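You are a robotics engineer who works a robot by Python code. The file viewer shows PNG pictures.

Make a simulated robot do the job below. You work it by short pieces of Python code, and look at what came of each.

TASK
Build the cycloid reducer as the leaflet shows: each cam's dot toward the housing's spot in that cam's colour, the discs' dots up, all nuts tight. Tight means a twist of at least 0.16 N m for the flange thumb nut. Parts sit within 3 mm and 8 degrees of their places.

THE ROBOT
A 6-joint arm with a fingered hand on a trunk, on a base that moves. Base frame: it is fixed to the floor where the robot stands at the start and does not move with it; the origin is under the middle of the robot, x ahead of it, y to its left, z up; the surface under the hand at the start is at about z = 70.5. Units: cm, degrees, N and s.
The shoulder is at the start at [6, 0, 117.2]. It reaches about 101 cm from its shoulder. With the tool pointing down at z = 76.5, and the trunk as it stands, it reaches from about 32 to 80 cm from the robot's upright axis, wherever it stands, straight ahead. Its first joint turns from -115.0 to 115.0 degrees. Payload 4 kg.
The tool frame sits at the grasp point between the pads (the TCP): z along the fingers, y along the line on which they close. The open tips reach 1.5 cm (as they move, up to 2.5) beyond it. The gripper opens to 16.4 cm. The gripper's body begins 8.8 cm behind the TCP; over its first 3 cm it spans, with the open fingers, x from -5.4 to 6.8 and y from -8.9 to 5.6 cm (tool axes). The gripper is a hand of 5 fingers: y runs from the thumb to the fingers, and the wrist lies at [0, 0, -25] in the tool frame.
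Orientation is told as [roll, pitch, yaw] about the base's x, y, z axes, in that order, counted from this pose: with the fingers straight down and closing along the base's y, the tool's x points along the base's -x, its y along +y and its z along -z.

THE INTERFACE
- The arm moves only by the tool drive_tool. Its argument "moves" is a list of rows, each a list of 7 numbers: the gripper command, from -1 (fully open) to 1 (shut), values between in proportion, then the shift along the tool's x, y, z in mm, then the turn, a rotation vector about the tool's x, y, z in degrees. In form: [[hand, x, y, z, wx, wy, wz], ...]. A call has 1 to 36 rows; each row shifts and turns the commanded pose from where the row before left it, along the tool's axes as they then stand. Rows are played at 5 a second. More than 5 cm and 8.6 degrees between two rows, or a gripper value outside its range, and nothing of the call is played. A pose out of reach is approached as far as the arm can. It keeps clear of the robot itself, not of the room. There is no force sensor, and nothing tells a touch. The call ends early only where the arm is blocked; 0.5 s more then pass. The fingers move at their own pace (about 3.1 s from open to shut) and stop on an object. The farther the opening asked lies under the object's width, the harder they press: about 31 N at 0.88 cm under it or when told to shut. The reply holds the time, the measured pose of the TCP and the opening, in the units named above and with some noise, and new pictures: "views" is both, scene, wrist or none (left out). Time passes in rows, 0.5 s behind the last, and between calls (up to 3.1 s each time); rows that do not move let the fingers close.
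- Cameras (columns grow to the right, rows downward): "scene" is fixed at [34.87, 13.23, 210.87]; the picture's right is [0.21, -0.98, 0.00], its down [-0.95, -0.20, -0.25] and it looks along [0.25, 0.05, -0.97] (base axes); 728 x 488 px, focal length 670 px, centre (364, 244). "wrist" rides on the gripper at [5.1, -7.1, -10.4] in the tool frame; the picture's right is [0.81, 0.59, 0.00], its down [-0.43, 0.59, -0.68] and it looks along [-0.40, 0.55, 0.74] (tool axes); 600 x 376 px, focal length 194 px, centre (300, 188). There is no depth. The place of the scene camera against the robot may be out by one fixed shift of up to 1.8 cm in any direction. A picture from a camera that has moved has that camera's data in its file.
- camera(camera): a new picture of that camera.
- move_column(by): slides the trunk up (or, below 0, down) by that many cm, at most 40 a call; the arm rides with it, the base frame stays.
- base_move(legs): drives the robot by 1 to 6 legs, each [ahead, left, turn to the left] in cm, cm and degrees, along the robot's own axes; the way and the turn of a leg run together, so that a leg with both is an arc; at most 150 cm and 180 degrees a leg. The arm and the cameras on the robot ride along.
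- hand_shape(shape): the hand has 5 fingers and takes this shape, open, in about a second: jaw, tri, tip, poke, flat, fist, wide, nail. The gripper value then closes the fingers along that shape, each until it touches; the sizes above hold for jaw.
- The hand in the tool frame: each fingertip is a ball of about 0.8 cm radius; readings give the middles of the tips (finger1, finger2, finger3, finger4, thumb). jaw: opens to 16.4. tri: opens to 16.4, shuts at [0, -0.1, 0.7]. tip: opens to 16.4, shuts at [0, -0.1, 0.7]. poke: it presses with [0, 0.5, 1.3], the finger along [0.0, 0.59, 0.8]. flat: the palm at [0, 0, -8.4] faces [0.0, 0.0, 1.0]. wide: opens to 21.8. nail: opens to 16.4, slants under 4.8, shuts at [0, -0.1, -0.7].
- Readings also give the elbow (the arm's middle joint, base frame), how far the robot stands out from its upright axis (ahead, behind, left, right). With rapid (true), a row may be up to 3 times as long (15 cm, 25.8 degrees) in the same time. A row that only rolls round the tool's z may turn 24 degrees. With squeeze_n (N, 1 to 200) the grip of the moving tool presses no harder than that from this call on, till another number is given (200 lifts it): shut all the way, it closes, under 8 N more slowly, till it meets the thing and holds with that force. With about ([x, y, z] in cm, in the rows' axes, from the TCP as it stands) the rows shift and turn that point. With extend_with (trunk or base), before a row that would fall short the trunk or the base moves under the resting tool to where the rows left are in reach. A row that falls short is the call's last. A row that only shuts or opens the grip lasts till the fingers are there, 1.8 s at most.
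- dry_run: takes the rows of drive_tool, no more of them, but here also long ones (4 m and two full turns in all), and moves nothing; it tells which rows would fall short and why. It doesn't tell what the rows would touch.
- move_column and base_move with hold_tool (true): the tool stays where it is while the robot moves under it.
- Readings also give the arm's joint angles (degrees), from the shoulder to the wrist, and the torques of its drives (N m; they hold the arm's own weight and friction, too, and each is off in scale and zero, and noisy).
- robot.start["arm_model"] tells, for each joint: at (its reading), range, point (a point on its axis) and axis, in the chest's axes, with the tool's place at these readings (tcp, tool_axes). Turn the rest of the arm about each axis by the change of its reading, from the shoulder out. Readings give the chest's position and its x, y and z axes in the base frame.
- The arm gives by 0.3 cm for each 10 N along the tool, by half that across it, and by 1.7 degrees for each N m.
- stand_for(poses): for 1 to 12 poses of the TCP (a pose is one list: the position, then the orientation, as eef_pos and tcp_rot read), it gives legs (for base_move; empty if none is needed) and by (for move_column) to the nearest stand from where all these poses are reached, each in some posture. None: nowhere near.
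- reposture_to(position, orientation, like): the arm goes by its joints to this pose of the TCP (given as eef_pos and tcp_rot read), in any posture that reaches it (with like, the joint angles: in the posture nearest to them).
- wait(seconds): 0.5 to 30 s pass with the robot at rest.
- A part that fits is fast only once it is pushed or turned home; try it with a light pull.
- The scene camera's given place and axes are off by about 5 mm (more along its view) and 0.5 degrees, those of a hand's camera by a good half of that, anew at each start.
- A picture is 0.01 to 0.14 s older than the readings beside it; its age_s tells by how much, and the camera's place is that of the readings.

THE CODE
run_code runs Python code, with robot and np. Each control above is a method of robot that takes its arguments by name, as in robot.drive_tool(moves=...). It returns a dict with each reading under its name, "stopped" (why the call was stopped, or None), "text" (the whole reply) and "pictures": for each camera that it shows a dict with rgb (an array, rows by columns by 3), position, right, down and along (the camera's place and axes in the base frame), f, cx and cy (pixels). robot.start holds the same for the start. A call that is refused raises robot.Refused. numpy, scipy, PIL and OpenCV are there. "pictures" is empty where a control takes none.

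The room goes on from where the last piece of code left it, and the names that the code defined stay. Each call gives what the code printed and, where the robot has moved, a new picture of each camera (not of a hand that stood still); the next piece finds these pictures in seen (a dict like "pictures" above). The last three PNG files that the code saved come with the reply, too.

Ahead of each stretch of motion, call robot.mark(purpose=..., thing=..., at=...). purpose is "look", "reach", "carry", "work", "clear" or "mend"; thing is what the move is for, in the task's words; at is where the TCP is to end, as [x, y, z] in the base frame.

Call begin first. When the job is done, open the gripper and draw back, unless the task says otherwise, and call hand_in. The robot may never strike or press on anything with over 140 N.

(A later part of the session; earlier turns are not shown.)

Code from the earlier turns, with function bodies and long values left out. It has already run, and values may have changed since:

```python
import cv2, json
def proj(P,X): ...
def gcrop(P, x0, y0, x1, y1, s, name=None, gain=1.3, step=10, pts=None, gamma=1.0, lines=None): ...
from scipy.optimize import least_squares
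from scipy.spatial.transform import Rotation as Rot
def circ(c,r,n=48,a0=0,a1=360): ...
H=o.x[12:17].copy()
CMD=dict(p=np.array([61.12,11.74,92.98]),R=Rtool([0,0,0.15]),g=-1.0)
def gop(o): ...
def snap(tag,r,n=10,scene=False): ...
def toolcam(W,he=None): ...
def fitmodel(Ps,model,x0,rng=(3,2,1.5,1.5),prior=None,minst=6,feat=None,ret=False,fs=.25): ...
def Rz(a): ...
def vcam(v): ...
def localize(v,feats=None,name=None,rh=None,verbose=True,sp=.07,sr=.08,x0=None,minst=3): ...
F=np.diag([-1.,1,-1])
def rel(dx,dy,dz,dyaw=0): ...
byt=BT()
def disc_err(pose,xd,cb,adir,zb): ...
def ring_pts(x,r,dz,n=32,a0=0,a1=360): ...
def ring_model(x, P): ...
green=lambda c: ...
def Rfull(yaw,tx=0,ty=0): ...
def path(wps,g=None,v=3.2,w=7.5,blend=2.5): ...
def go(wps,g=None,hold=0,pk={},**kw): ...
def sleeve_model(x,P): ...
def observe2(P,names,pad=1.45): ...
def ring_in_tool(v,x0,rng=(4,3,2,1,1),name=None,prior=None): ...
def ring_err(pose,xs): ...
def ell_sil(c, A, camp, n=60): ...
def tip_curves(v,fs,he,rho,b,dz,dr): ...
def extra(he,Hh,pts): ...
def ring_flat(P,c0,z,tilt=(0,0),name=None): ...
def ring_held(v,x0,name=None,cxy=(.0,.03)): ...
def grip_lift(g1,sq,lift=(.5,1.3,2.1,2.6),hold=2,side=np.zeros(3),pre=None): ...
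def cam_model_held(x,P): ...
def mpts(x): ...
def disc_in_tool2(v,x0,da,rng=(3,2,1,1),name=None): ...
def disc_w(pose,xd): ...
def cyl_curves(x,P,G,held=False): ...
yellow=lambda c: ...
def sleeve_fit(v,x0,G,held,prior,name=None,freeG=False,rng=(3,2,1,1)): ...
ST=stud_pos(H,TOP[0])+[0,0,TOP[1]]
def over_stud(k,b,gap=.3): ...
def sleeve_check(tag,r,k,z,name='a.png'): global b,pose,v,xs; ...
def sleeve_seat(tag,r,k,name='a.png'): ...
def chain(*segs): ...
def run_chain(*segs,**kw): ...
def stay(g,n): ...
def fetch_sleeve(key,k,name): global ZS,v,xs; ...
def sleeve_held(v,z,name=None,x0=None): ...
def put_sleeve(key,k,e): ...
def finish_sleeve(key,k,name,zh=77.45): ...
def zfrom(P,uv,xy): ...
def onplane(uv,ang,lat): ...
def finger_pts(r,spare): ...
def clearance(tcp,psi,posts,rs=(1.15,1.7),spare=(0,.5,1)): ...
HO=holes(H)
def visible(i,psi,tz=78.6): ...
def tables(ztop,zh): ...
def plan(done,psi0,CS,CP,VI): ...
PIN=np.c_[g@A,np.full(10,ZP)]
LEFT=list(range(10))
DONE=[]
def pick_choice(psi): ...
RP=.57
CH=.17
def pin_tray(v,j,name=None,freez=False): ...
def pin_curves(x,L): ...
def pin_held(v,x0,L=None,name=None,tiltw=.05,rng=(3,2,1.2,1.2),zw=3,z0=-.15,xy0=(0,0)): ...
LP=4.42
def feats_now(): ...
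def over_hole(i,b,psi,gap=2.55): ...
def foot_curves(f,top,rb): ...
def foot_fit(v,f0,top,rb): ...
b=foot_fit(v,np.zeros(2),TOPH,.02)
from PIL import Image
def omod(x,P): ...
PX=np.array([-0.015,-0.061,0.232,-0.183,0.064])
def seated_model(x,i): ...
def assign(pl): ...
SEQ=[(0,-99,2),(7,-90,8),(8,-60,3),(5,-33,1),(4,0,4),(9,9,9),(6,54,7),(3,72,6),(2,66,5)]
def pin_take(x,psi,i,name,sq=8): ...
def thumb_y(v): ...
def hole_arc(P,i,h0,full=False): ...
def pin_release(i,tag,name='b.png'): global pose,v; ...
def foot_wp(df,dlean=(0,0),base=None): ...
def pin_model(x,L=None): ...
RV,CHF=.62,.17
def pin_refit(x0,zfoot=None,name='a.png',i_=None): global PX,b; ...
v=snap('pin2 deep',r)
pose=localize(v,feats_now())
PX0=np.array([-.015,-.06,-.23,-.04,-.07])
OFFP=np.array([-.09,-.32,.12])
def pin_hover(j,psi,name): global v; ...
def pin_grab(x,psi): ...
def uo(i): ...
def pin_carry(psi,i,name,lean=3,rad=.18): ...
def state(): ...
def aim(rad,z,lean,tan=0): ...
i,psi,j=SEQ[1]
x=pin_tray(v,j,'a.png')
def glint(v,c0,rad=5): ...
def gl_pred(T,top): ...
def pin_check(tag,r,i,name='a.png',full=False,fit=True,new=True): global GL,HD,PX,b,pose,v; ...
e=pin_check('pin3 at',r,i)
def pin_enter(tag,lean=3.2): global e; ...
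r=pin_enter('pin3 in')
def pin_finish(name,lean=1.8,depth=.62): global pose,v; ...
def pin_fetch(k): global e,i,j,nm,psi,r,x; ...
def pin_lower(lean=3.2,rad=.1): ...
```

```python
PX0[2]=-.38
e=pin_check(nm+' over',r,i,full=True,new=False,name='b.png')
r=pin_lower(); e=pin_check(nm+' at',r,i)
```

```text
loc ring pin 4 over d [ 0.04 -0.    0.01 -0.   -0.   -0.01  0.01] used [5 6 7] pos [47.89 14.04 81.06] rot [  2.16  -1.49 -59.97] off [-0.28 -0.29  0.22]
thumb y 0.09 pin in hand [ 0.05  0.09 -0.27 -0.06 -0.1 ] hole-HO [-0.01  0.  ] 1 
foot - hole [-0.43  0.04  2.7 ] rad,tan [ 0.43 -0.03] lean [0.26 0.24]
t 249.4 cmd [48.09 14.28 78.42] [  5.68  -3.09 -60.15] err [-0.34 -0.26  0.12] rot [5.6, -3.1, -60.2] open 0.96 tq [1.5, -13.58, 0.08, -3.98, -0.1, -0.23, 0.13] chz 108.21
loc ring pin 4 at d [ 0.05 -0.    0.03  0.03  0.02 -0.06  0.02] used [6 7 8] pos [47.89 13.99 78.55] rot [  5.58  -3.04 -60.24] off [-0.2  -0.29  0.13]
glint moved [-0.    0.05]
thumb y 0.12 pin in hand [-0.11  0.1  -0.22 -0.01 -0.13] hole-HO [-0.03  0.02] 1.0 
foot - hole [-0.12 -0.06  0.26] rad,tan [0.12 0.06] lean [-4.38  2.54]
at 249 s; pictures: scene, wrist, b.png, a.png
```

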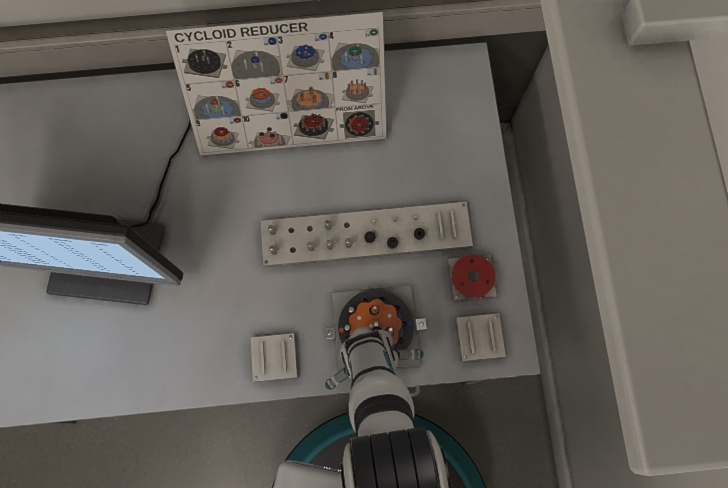

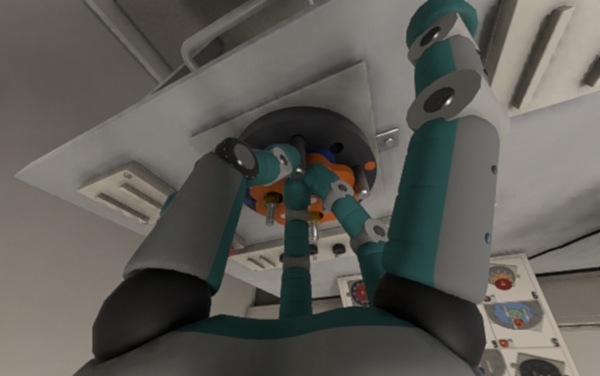

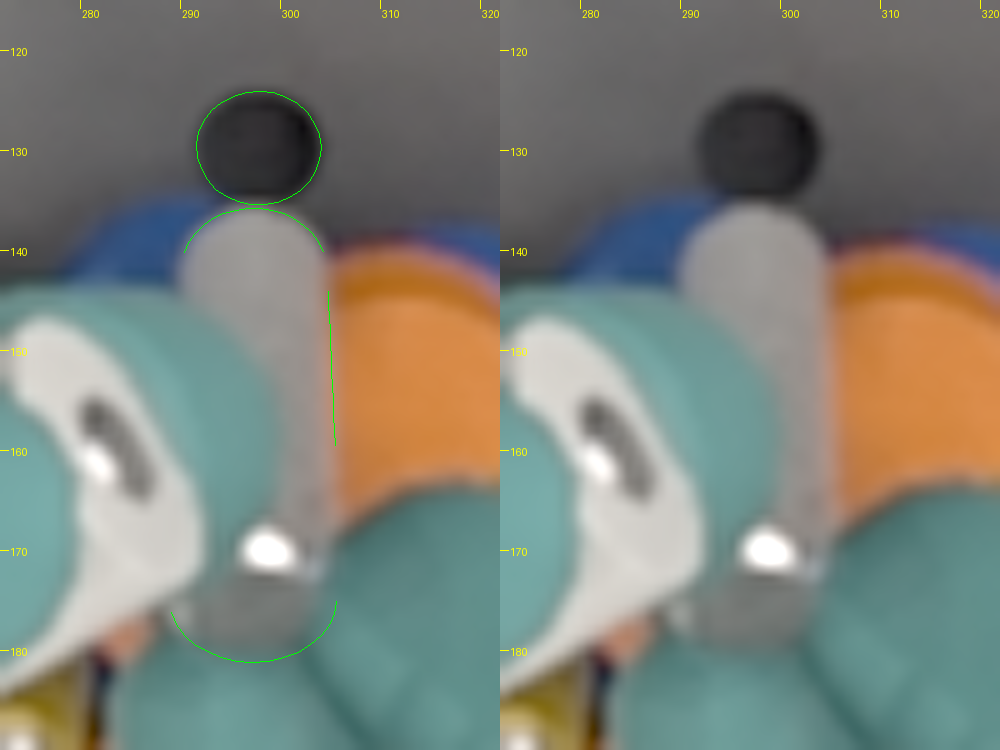

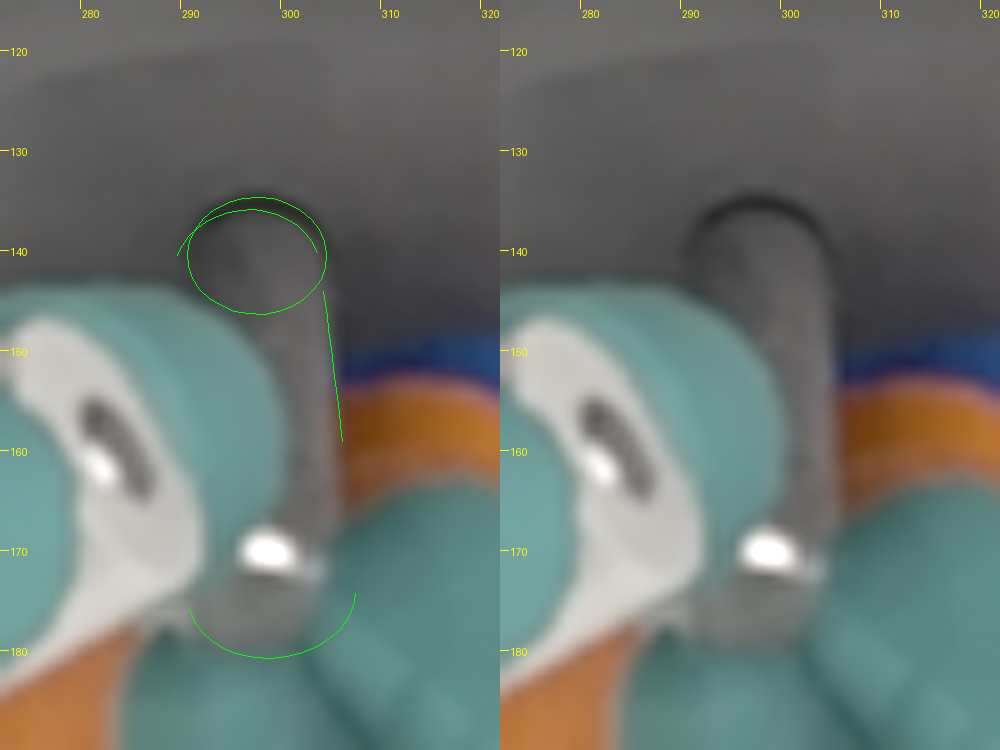

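```python
def pin_check(tag,r,i,name='a.png',full=False,fit=True,new=True):
    global b,pose,v,PX,HD,GL
    if new: v=snap(tag,r)
    pose=localize(v,feats_now()); T=toolcam(v['W']); P=vcam(v)
    th=thumb_y(v); ty=-.06+((th-[280.3,159.4])@[1,1])/2/10.5-.02
    gl,gs=glint(v,(297,171.5) if full else GL+[0,.5]); dg=gl-GL; GL=gl
    if full:
        base=PX0+[.05,ty+.06,0,0,(ty+.06)*.6]
        def prior(x): return np.r_[(x[:2]-base[:2])*[5,8],(x[2]-base[2])*12,np.repeat((gl_pred(T,x[:3])-gl)[1],6 if gs>30 else 0)*.5]
        x0=base.copy(); x0[:3]=least_squares(lambda y:prior(np.r_[y,base[3:5]]),base[:3]).x
        PX=fitmodel(T,lambda x,P:pin_model(x),x0,rng=(2.5,1.5,1.2),minst=2,fs=.35,prior=prior,ret=True)
    else:
        print('glint moved',dg); PX=PX+[0,0,dg[1]/9.2*(abs(dg[1])>.6),0,0]; base=PX.copy()
        if fit: PX[3:5]=fitmodel(T,lambda y,P:pin_model(np.r_[base[:3],y])[1:],base[3:5],rng=(1.2,1,1),minst=2,fs=.35,prior=lambda y:np.repeat((y-base[3:5])*10,4),ret=True)
    b=np.r_[PX[3:5],PX[2]-LP]; az=234.5+CMD['yaw']; q=1; h=HO[i][:2]
    if full: h=fitmodel(P,lambda x,P:[circ([x[0],x[1],HO[i][2]],.6,20)],HO[i][:2],rng=(1.5,1),minst=2,ret=True,prior=lambda x:(x-HO[i][:2])*8)
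    elif fit:
        h,q=hole_arc(P,i,HO[i][:2]); h=h-.03*Rz(az)[:2,0]; h=HO[i][:2]+(h-HO[i][:2])*(.6 if q>.6 else 0)
    HD=np.r_[h-HO[i][:2],0]; e,ln=state(); u=uo(i)
    print('thumb y',round(ty,2),'pin in hand',PX,'hole-HO',HD[:2],round(q,2),'\nfoot - hole',e,'rad,tan',np.round([e@u,np.cross(u,e)[2]],2),'lean',ln)
    I=Image.new('RGB',(1000,750))
    I.paste(gcrop(T,272,115,322,190,10,None,1.6,gamma=.6,lines=[proj(T,l) for l in pin_model(PX)]+[proj(P,circ(np.r_[h,HO[i][2]],.6,30,0,359))]),(0,0)); I.paste(gcrop(T,272,115,322,190,10,None,1.6,gamma=.6),(500,0)); I.save(name); return e
vat=v; v=byt[nm+' over']; e=pin_check('',r,i,full=True,new=False,name='b.png'); v=vat; e=pin_check('',r,i,new=False)
def pin_grab(x,psi):
    d=Rz(psi)@(x[:3]-[0,.02,0]); dz=75.68-CMD['p'][2]
    return run_chain(lambda:path([rel(d[0],d[1],-.5),rel(d[0],d[1],dz)],v=.9,blend=.3),lambda:stay(CMD['g'],1),lambda:stay(1.0,1),lambda:path([rel(0,0,2.4)],v=1.2),squeeze_n=8)
```

```text
loc ring pin 4 over d [ 0.04 -0.    0.01 -0.   -0.   -0.01  0.01] used [5 6 7] pos [47.89 14.04 81.06] rot [  2.16  -1.49 -59.97] off [-0.28 -0.29  0.22]
thumb y 0.09 pin in hand [ 0.06  0.09 -0.27 -0.06 -0.1 ] hole-HO [-0.01  0.  ] 1 
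foot - hole [-0.43  0.04  2.71] rad,tan [ 0.44 -0.04] lean [0.21 0.05]
loc ring pin 4 at d [ 0.05 -0.    0.03  0.03  0.02 -0.06  0.02] used [6 7 8] pos [47.89 13.99 78.55] rot [  5.58  -3.04 -60.24] off [-0.2  -0.29  0.13]
glint moved [-0.    0.05]
thumb y 0.12 pin in hand [ 0.06  0.09 -0.27 -0.04 -0.07] hole-HO [-0.03  0.02] 1.0 
foot - hole [-0.08 -0.    0.22] rad,tan [0.08 0.  ] lean [-3.95 -0.21]
at 249 s; pictures: b.png, a.png
```

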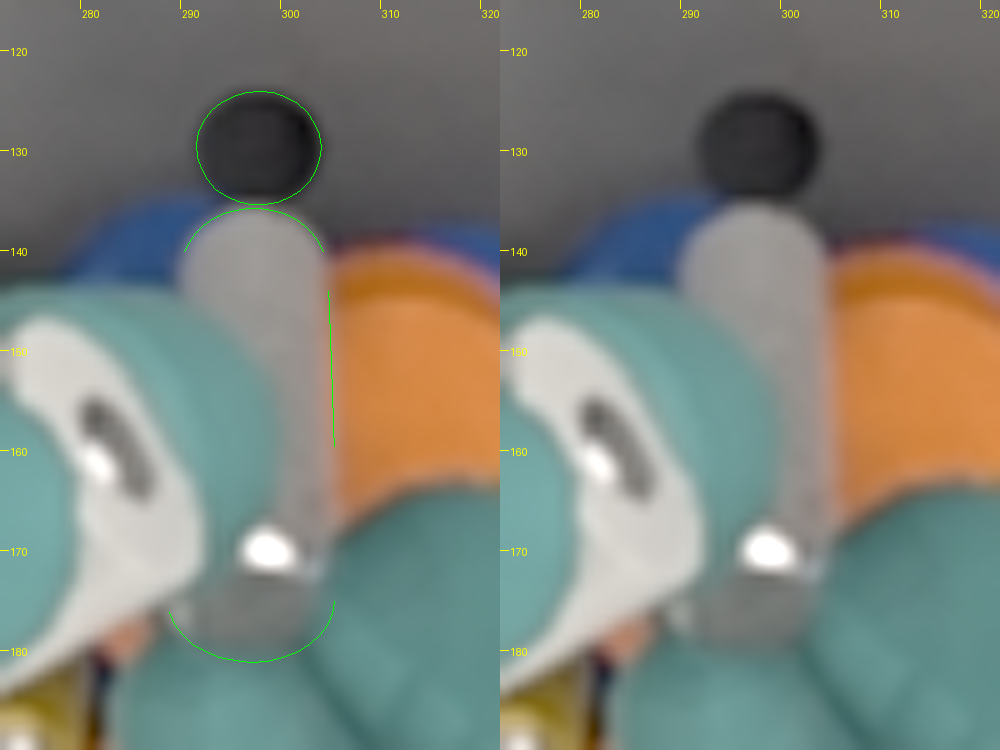

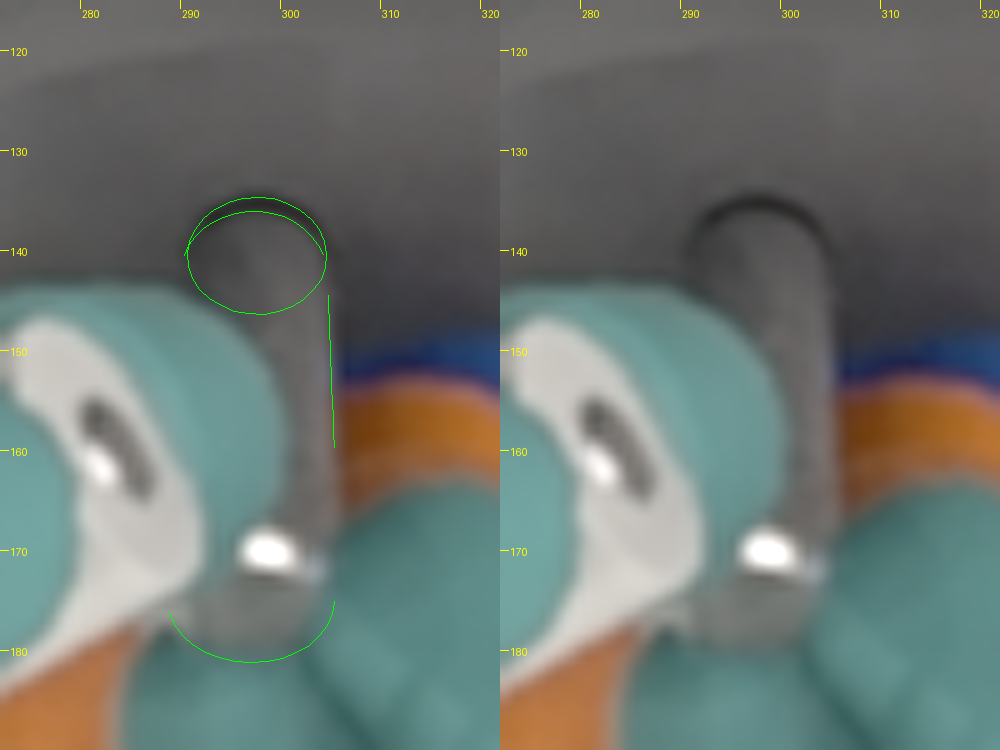

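```python
def pin_enter(tag,lean=None,r0=-.04,r1=.06,z0=0):
    global e
    if lean is None:
        ln=state()[1]; lean=float(np.clip(ln@uo(i)[:2],2.5,4.5))
    r=go([aim(r0,.12+z0,lean),aim(r0,z0,lean),aim(r1,-.22+z0,lean)],hold=1,pk=dict(v=.09,w=1,blend=.03))
    e=pin_check(tag,r,i,fit=False); return r
r=pin_enter(nm+' in',r0=-.07,r1=.04,z0=.03)
```

```text
t 251.4 cmd [48.13 14.3  78.01] [  5.54  -3.32 -60.16] err [-0.06 -0.27  0.04] rot [5.6, -3.1, -60.2] open 0.96 tq [1.65, -13.55, -0.07, -4.11, -0.05, -0.31, 0.12] chz 108.21
loc ring pin 4 in d [ 0.01 -0.03  0.04 -0.03  0.01  0.05  0.02] used [5 6 7] pos [48.05 14.04 78.12] rot [  5.51  -3.07 -60.15] off [-0.08 -0.27  0.11]
glint moved [-0.25 -0.04]
thumb y 0.12 pin in hand [ 0.06  0.09 -0.27 -0.04 -0.07] hole-HO [0. 0.] 1 
foot - hole [ 0.06  0.06 -0.22] rad,tan [-0.05 -0.06] lean [-3.89 -0.16]
at 251 s; pictures: scene, wrist, a.png
```

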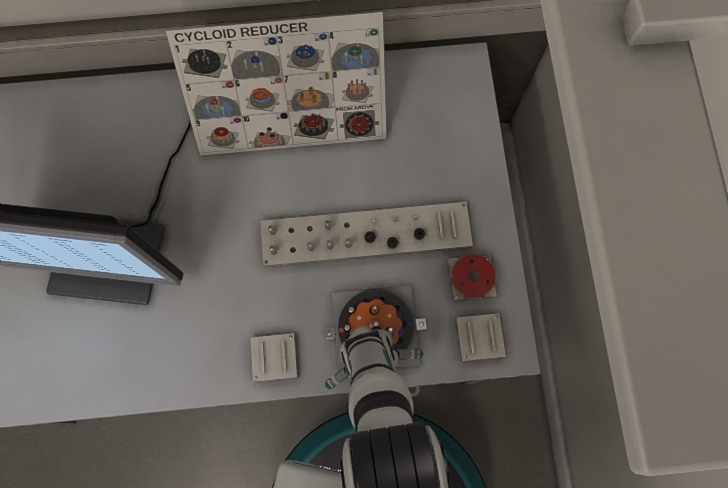

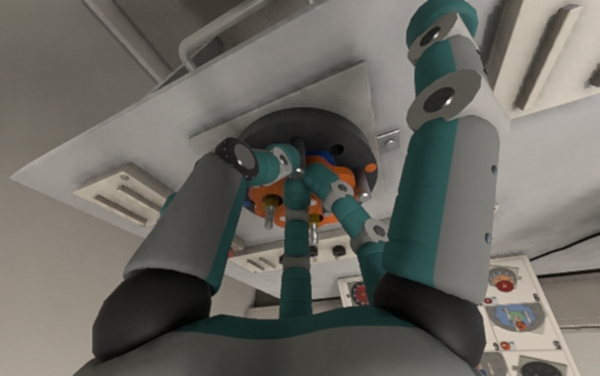

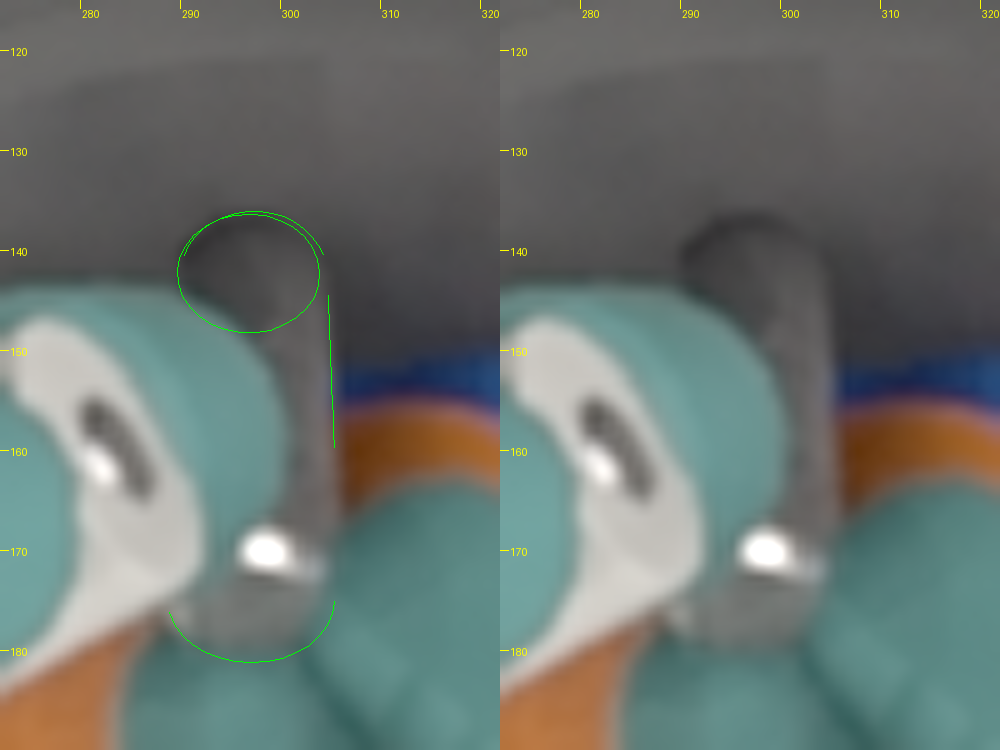

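```python
ok=pin_finish(nm,depth=.68); PX0[2]=-.15
if ok: pin_fetch(3)
```

```text
t 252.7 cmd [48.22 14.26 77.56] [  3.64  -2.43 -60.08] err [-0.24 -0.38  0.2 ] rot [3.2, -2.5, -60.0] open 0.93 tq [1.49, -13.46, 0.08, -3.39, -0.03, 0.04, 0.07] chz 108.21
t 254.5 cmd [48.22 14.26 77.66] [  3.64  -2.43 -60.08] err [-0.21 -0.39  0.15] rot [3.1, -2.5, -60.0] open 2.39 tq [2.22, -14.42, -0.03, -3.86, 0.06, -0.12, 0.05] chz 108.21
loc ring pin 4 rel d [-0.01 -0.01 -0.03 -0.    0.02 -0.04  0.02] used [4 6 7] pos [48.07 13.89 77.81] rot [  3.11  -2.48 -59.99] off [-0.16 -0.37  0.15]
fit [48.418, 14.004, 77.072] n 16 med 0.07 inl 1.0
top above housing 3.4077686727774648
t 257.8 cmd [73.59 28.68 77.4 ] [  0.   0. -33.] err [-0.28 -0.34 -0.04] rot [-0.3, 0.2, -33.1] open 2.39 tq [1.95, -27.69, 0.18, -7.49, 0.04, -0.13, -0.01] chz 108.18
fit [0.151, -0.063, -1.819] n 33 med 0.14 inl 0.94
expected [ 0.27  0.01 -1.83] top z 75.55861050666532
t 261.2 cmd [73.67 28.53 78.08] [  0.   0. -33.] err [-0.21 -0.4   0.1 ] rot [-0.3, 0.1, -33.1] open 1.03 tq [1.7, -26.3, -0.38, -8.31, 0.03, 0.06, 0.04] chz 108.18
carry z 81.6 3.5259400252012343 7.338622891146728
t 264.4 cmd [56.21  8.35 80.76] [  1.92   2.31 -32.96] err [-0.38 -0.24  0.21] rot [1.6, 2.3, -33.1] open 1.03 tq [0.92, -16.45, -0.05, -6.21, -0.07, -0.07, 0.15] chz 108.17
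loc ring pin 5 over d [-0.01 -0.08 -0.06 -0.02  0.01 -0.01  0.02] used [3 4 7] pos [55.89  8.03 80.94] rot [  1.6    2.33 -33.05] off [-0.32 -0.32  0.19]
thumb y -0.45 pin in hand [ 0.37 -0.23 -0.15 -0.12 -0.03] hole-HO [-0.01 -0.  ] 1 
foot - hole [-0.24 -0.1   2.72] rad,tan [ 0.03 -0.26] lean [ 4.99 -8.16]
at 264 s; pictures: scene, wrist, b.png, c.png, a.png
```

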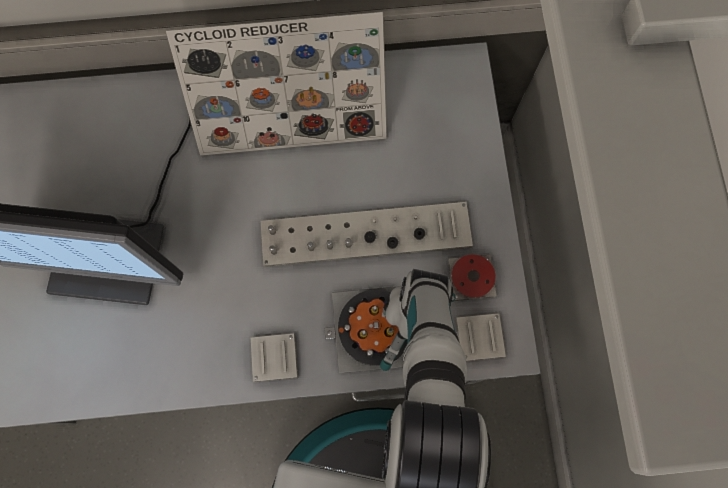

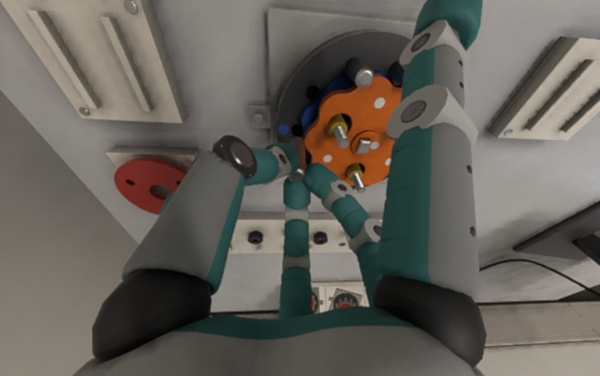

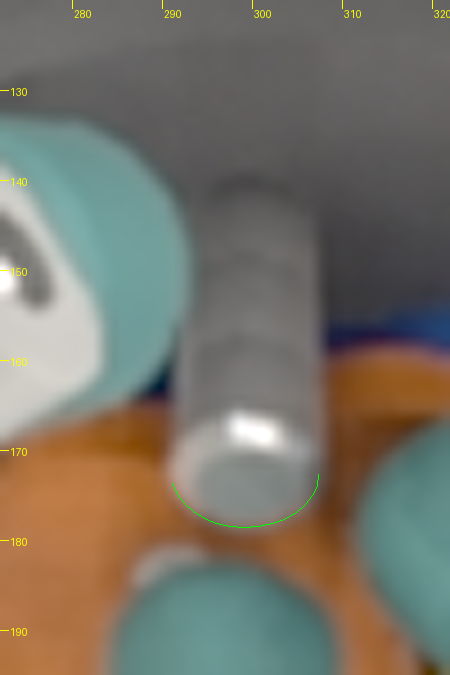

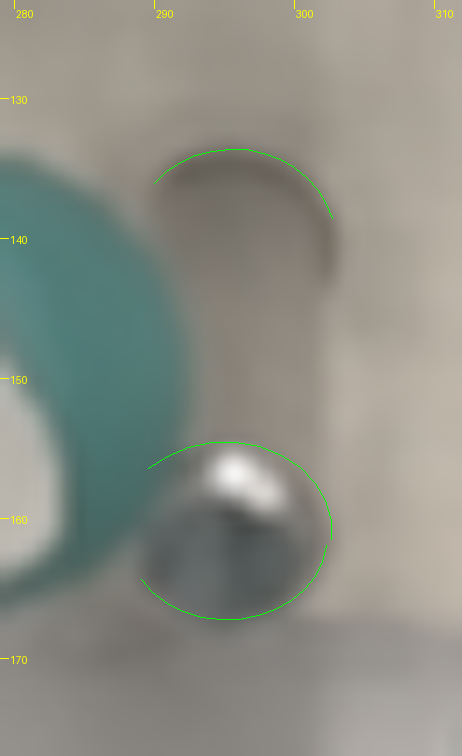

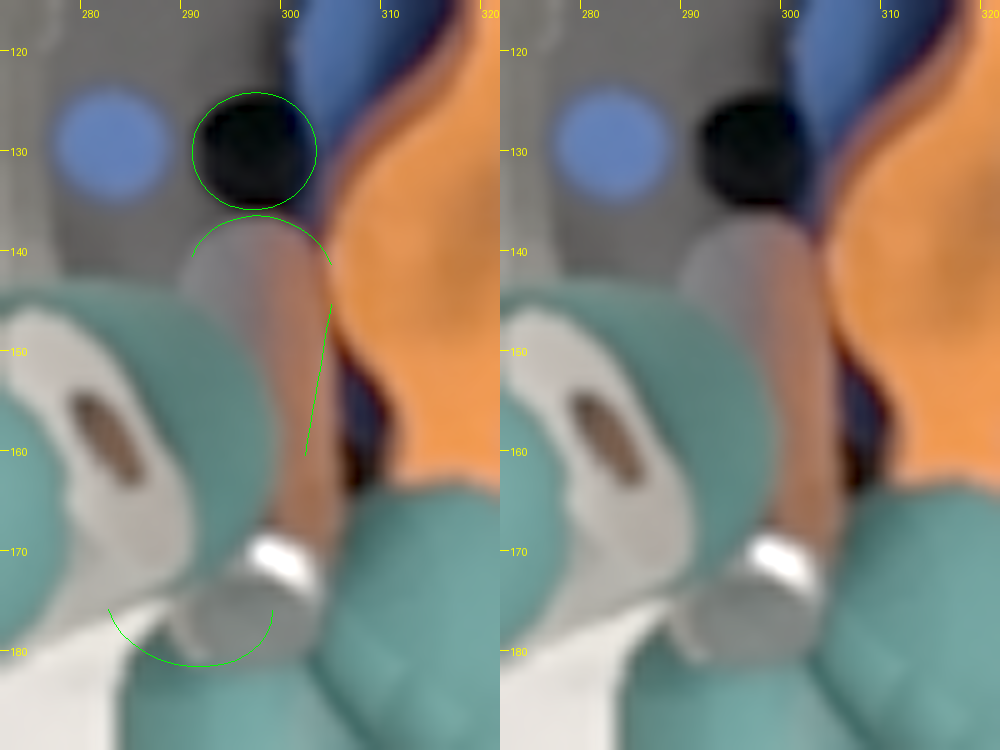

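```python
def thumb_y(v):
    def G(w):
        im=w['W']['rgbf']; t=(im[...,1]-im[...,0])/(im.sum(2)+30); return cv2.resize(t[142:176,268:298].astype(np.float32),None,fx=8,fy=8,interpolation=cv2.INTER_CUBIC)
    A=G(byt['pin over']); B=G(v); m=cv2.matchTemplate(B,A[32:-32,32:-32],cv2.TM_CCOEFF_NORMED); k=np.unravel_index(m.argmax(),m.shape)
    return np.array([280.3,159.4])+(np.array(k[::-1])-32)/8
for t in ('pin over','pin2 over','pin3 over','ring pin 4 over','ring pin 5 over'): print(t,thumb_y(byt[t]))
e=pin_check('',r,i,full=True,new=False)
```

```text
pin over [280.3 159.4]
pin2 over [282.8 161.4]
pin3 over [282.18 161.53]
ring pin 4 over [281.55 160.78]
ring pin 5 over [280.55 159.78]
loc ring pin 5 over d [-0.01 -0.08 -0.06 -0.02  0.01 -0.01  0.02] used [3 4 7] pos [55.89  8.03 80.94] rot [  1.6    2.33 -33.05] off [-0.32 -0.32  0.19]
thumb y -0.05 pin in hand [ 0.05 -0.05 -0.05 -0.14 -0.09] hole-HO [-0.01 -0.  ] 1 
foot - hole [-0.29 -0.14  2.82] rad,tan [ 0.05 -0.32] lean [ 3.44 -3.56]
at 264 s; pictures: a.png
```

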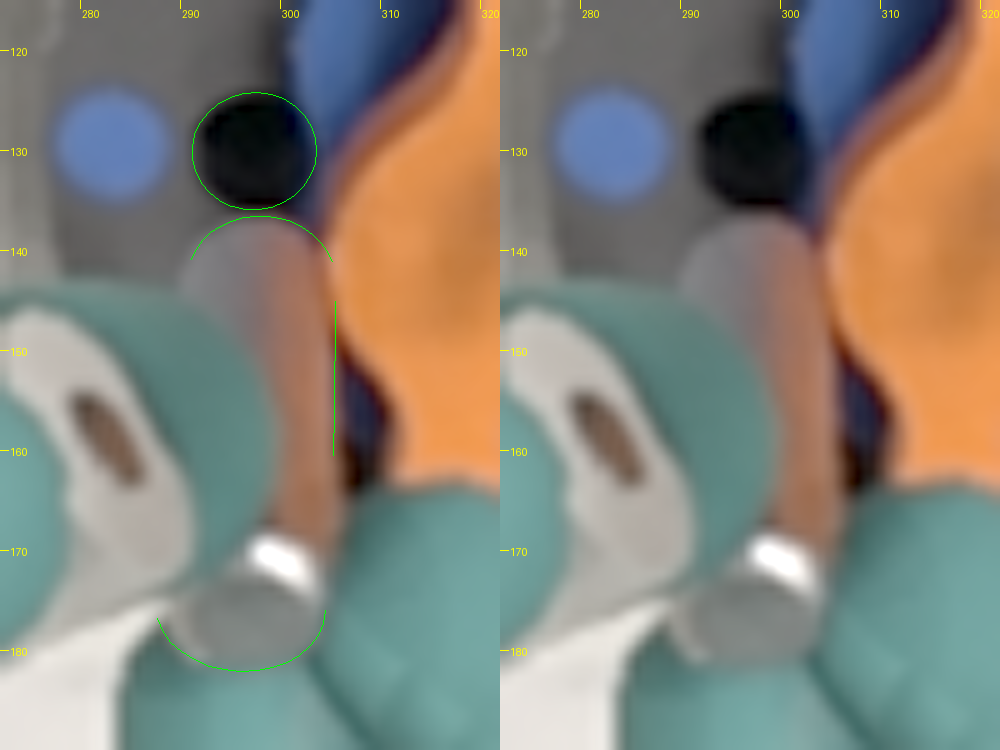

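```python
def pin_model(x,L=None):
    L=LP if L is None else L
    top=x[:3]; f=np.r_[x[3:5],x[2]-L]; ax=(top-f)/np.linalg.norm(top-f); az=234.5
    Rr=Rot.from_rotvec(np.cross([0,0,1],ax)).as_matrix(); o=np.zeros(3)
    return [top+circ(o-[0,0,CH*.6],RV-.04,16,az+100,az+270)@Rr.T, f+circ(o+[0,0,CHF],RV,20,az-70,az+85)@Rr.T, f+(Rz(az-87)@[RV,0,0]+np.linspace(.5,2.6,10)[:,None]*[0,0,1])@Rr.T]
T=toolcam(v['W']); top=np.array([.04,-.03,-.1])
f=fitmodel(T,lambda y,P:pin_model(np.r_[top,y])[1:],[-.04,-.13],rng=(1,.8,.8),minst=2,fs=.35); PX=np.r_[top,f]; b=np.r_[f,top[2]-LP]; print(state())
r=pin_lower(); e=pin_check(nm+' at',r,i)
```

```text
fit [-0.099, -0.076] n 26 med 0.16 inl 0.92
(array([-0.25, -0.15,  2.77]), array([ 2.91, -3.1 ]))
t 265.8 cmd [56.18  8.39 78.29] [  2.96   0.63 -32.98] err [-0.36 -0.26  0.15] rot [2.7, 1.0, -33.0] open 1.03 tq [1.23, -17.46, 0.08, -4.78, -0.01, -0.13, 0.15] chz 108.17
loc ring pin 5 at d [-0.03  0.05 -0.    0.    0.   -0.    0.02] used [4] pos [55.88  8.06 78.45] rot [  2.71   0.99 -33.05] off [-0.29 -0.33  0.16]
glint moved [0.01 0.06]
thumb y -0.05 pin in hand [ 0.04 -0.03 -0.1  -0.04 -0.09] hole-HO [-0.03 -0.01] 0.78 
foot - hole [-0.07 -0.14  0.27] rad,tan [ 0.11 -0.1 ] lean [ 0.61 -2.76]
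at 266 s; pictures: scene, wrist, a.png
```

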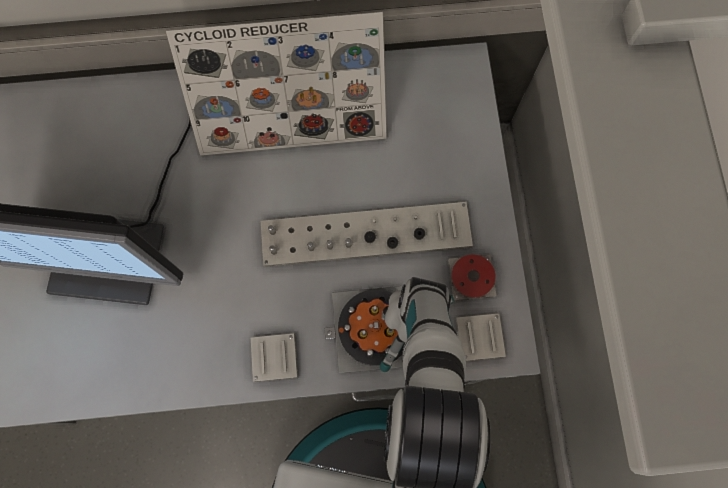

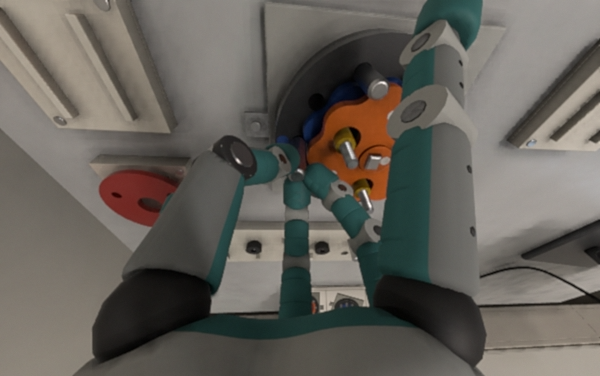

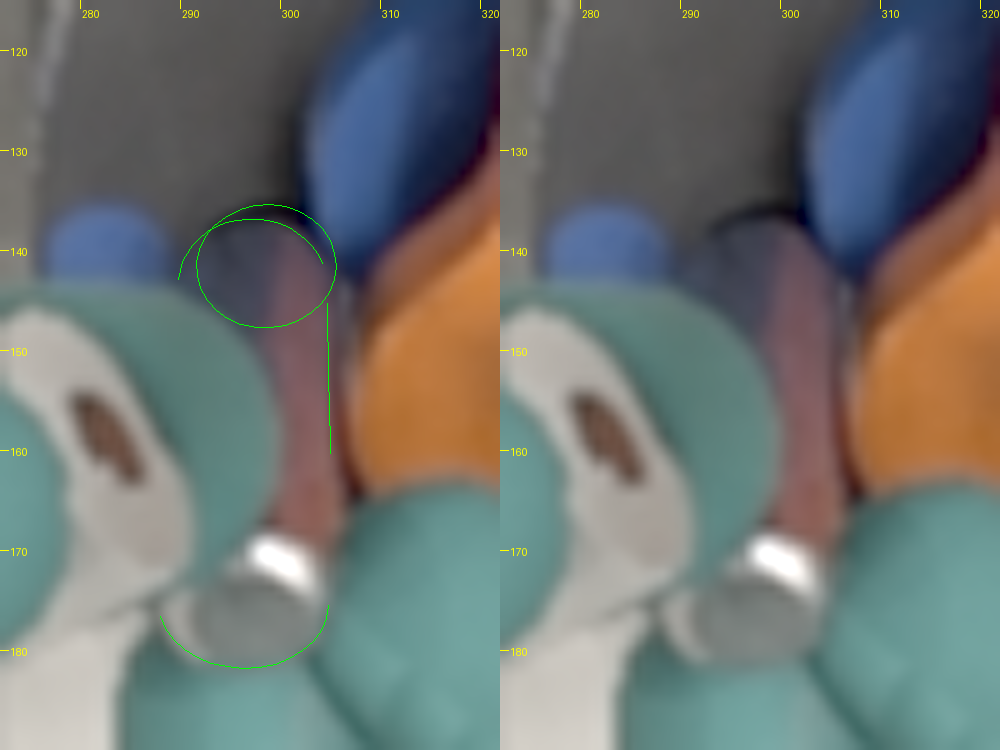

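```python
HD=HD+[-.02,0,0]
r=pin_enter(nm+' in')
```

```text
t 267.9 cmd [56.26  8.48 77.8 ] [  2.78   0.78 -32.98] err [-0.4  -0.51  0.2 ] rot [2.7, 1.0, -33.0] open 1.03 tq [1.98, -18.11, 0.13, -5.24, 0.05, -0.05, 0.05] chz 108.17
loc ring pin 5 in d [ 0.05  0.07 -0.05  0.01  0.01 -0.02  0.03] used [4 7] pos [55.99  8.07 77.94] rot [  2.78   1.02 -33.01] off [-0.27 -0.4   0.14]
glint moved [0.07 0.05]
thumb y -0.05 pin in hand [ 0.04 -0.03 -0.1  -0.04 -0.09] hole-HO [0. 0.] 1 
foot - hole [ 0.01 -0.13 -0.24] rad,tan [ 0.13 -0.03] lean [ 0.6  -2.82]
at 268 s; pictures: scene, wrist, a.png
```

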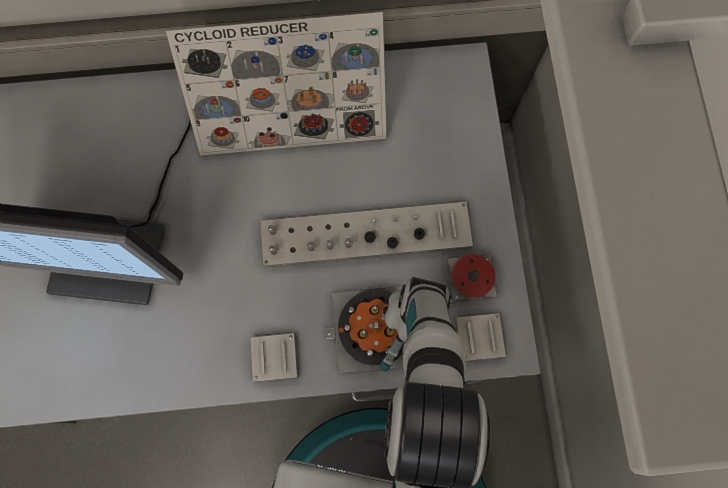

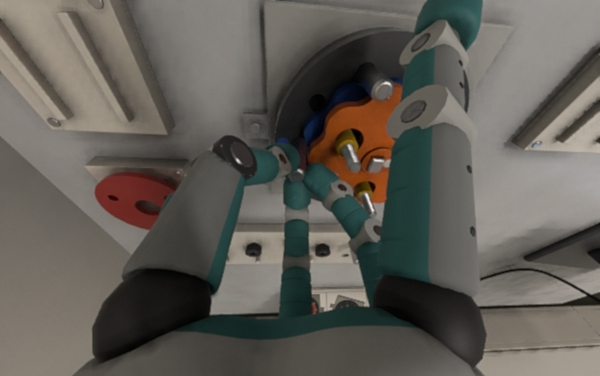

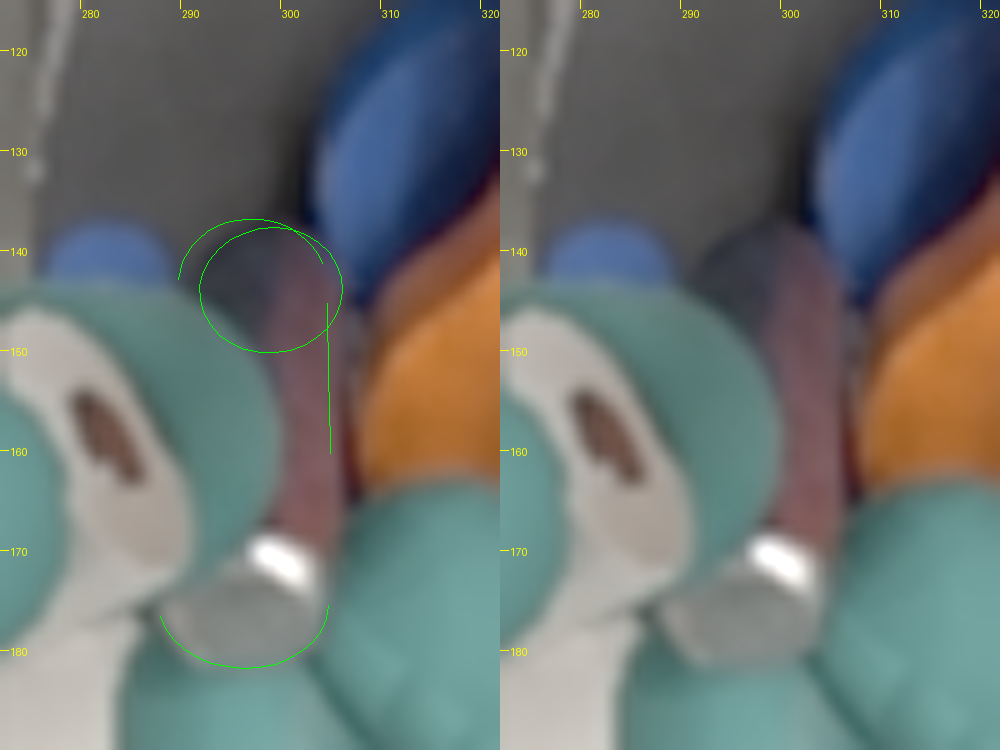

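```python
def clear_pose(w,rs=(1.15,1.6),spare=(0,.4)):
    Pn=np.concatenate([finger_pts(r_,spare) for r_ in rs]); X=Pn[:,:3]@(Rfull(*w[3:])@F).T+np.array(w[:3])+OFFP; out=[]
    posts=[('stud%d'%k,s[0],s[1],78.76,.4) for k,s in enumerate(ST)]+[('pin%d'%k,HO[k][0],HO[k][1],77.07,.6) for k in DONE]+[('tray%d'%k,PIN[k,0],PIN[k,1],75.66,.6) for k in LEFT]
    for (n,x_,y_,zt,rad) in posts:
        dh=np.maximum(np.hypot(X[:,0]-x_,X[:,1]-y_)-rad,0); dz=np.maximum(X[:,2]-zt,0); out.append((round(float((np.hypot(dh,dz)-Pn[:,3]).min()),2),n))
    return sorted(out)[:3]
ok=pin_finish(nm,depth=.62)
if ok:
    pin_fetch(4); print(clear_pose(aim(0,-.62,3.2)),clear_pose(aim(0,-.62,1.8)))
```

```text
t 269.0 cmd [56.25  8.67 77.43] [  1.89   0.12 -33.  ] err [-0.22 -0.44  0.22] rot [1.5, 0.1, -33.1] open 1.03 tq [2.15, -18.19, 0.1, -5.56, -0.08, -0.13, 0.08] chz 108.17
t 270.8 cmd [56.25  8.67 77.53] [  1.89   0.12 -33.  ] err [-0.2  -0.47  0.16] rot [1.7, 0.1, -33.2] open 2.28 tq [1.57, -17.07, -0.12, -4.68, -0.02, -0.08, 0.07] chz 108.17
loc ring pin 5 rel d [-0.03  0.03 -0.01  0.    0.   -0.    0.03] used [4] pos [56.05  8.29 77.66] rot [  1.58   0.11 -33.12] off [-0.2  -0.39  0.14]
fit [55.924, 8.339, 77.08] n 18 med 0.16 inl 0.94
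top above housing 3.415745980071236
t 274.4 cmd [70.03 40.1  77.4 ] [0. 0. 0.] err [-0.26 -0.27 -0.05] rot [-0.2, 0.1, -0.1] open 2.28 tq [1.59, -27.98, -0.16, -8.18, 0.05, -0.12, 0.08] chz 108.17
fit [0.113, -0.108, -1.742] n 36 med 0.12 inl 0.92
expected [ 0.3  -0.05 -1.8 ] top z 75.60904529811278
t 277.9 cmd [70.14 39.97 78.08] [0. 0. 0.] err [-0.26 -0.34  0.02] rot [-0.1, 0.0, -0.1] open 0.75 tq [1.77, -27.39, 0.11, -8.03, 0.04, -0.14, 0.01] chz 108.17
carry z 81.6 3.4845652747060902 5.4033941769683675
t 281.5 cmd [59.31 10.59 80.76] [1.8  2.4  0.04] err [-0.44 -0.3   0.05] rot [1.7, 2.7, 0.0] open 0.79 tq [1.82, -18.95, -0.14, -6.35, 0.11, 0.09, 0.09] chz 108.12
loc ring pin 6 over d [-0.06  0.09 -0.04  0.01  0.01 -0.02  0.01] used [2 3 6] pos [58.87 10.3  80.79] rot [ 1.69  2.7  -0.03] off [-0.44 -0.29  0.03]
thumb y 0.03 pin in hand [ 0.01  0.06 -0.15 -0.07 -0.09] hole-HO [ 0.01 -0.01] 1 
foot - hole [-0.29 -0.1   2.56] rad,tan [-0.17 -0.25] lean [3.68 0.28]
[(1.02, 'stud0'), (1.81, 'pin7'), (1.89, 'pin5')] [(0.88, 'stud0'), (1.72, 'pin7'), (1.82, 'pin5')]
at 282 s; pictures: scene, wrist, b.png, c.png, a.png
```

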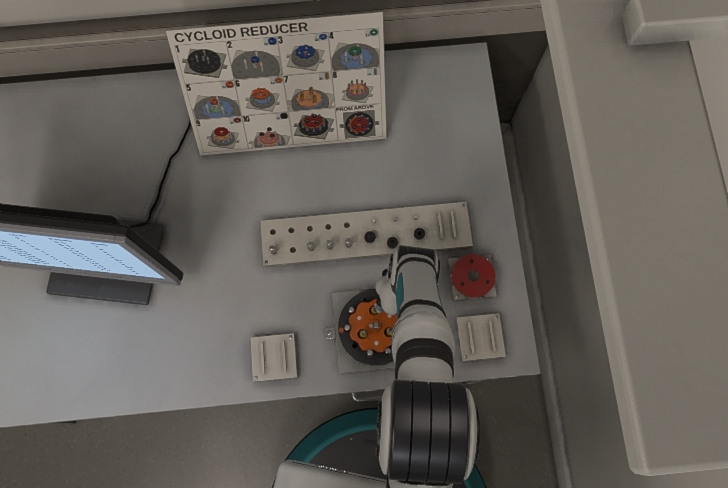

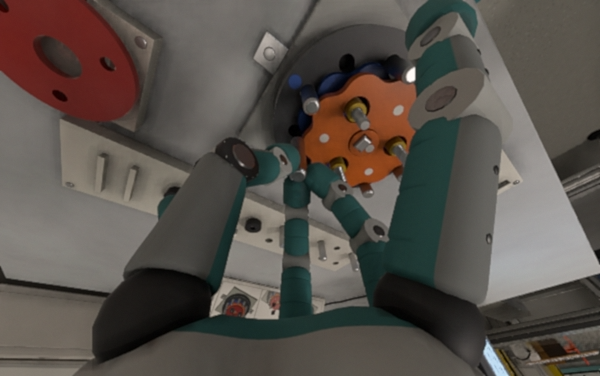

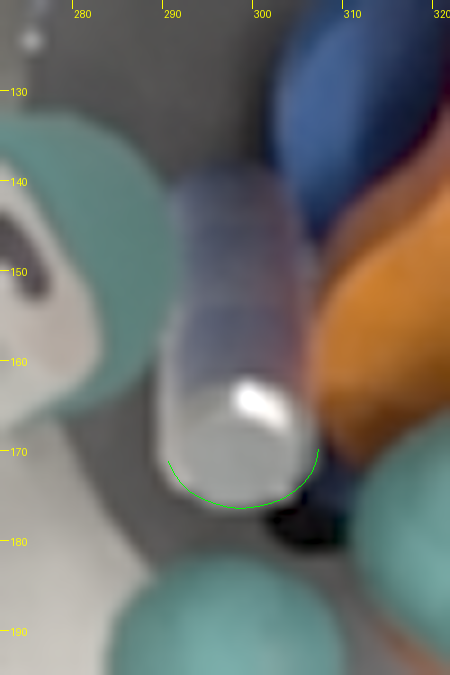

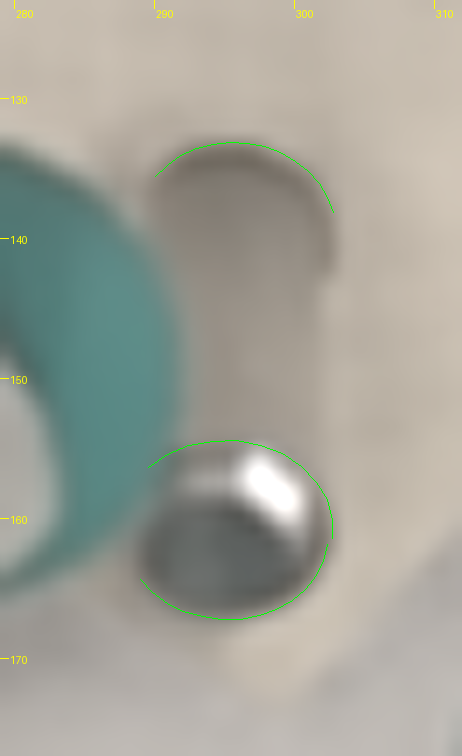

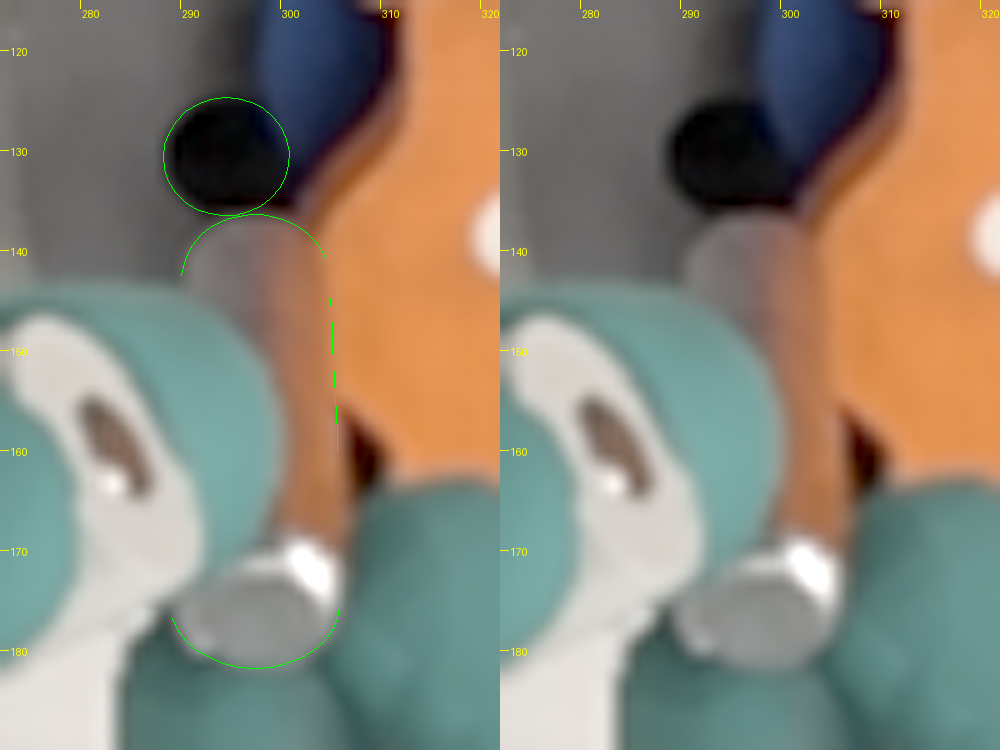

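```python
def pin_lower(lean=3.2,rad=.1,ref=(-.3,-.33)):
    off=(pose[0]-CMD['p'])[:2]; c=.6*(off-ref); z=state()[0][2]
    w0,w1,w2=np.array(aim(.25,z-.05,lean)),np.array(aim(.25,1.9,lean)),np.array(aim(rad,.3,lean)); w2[:2]+=c
    return go([w0,w1,w2],hold=1,pk=dict(v=.6,w=2,blend=.12))
r=pin_lower(); e=pin_check(nm+' at',r,i)
```

```text
t 283.3 cmd [59.51 10.48 78.49] [3.99 1.28 0.04] err [-0.51 -0.33  0.04] rot [3.7, 1.5, -0.1] open 0.8 tq [1.43, -18.63, 0.08, -5.37, 0.04, -0.14, 0.07] chz 108.12
loc ring pin 6 at d [ 0.12  0.03  0.04  0.   -0.01  0.01  0.01] used [3 6] pos [59.18 10.14 78.56] rot [ 3.72  1.48 -0.09] off [-0.33 -0.34  0.06]
glint moved [0.84 0.74]
thumb y 0.03 pin in hand [ 0.01  0.06 -0.07 -0.09 -0.08] hole-HO [-0.01 -0.02] 0.83 
foot - hole [ 0.1  -0.09  0.41] rad,tan [ 0.14 -0.01] lean [ 2.74 -1.84]
at 283 s; pictures: scene, wrist, a.png
```

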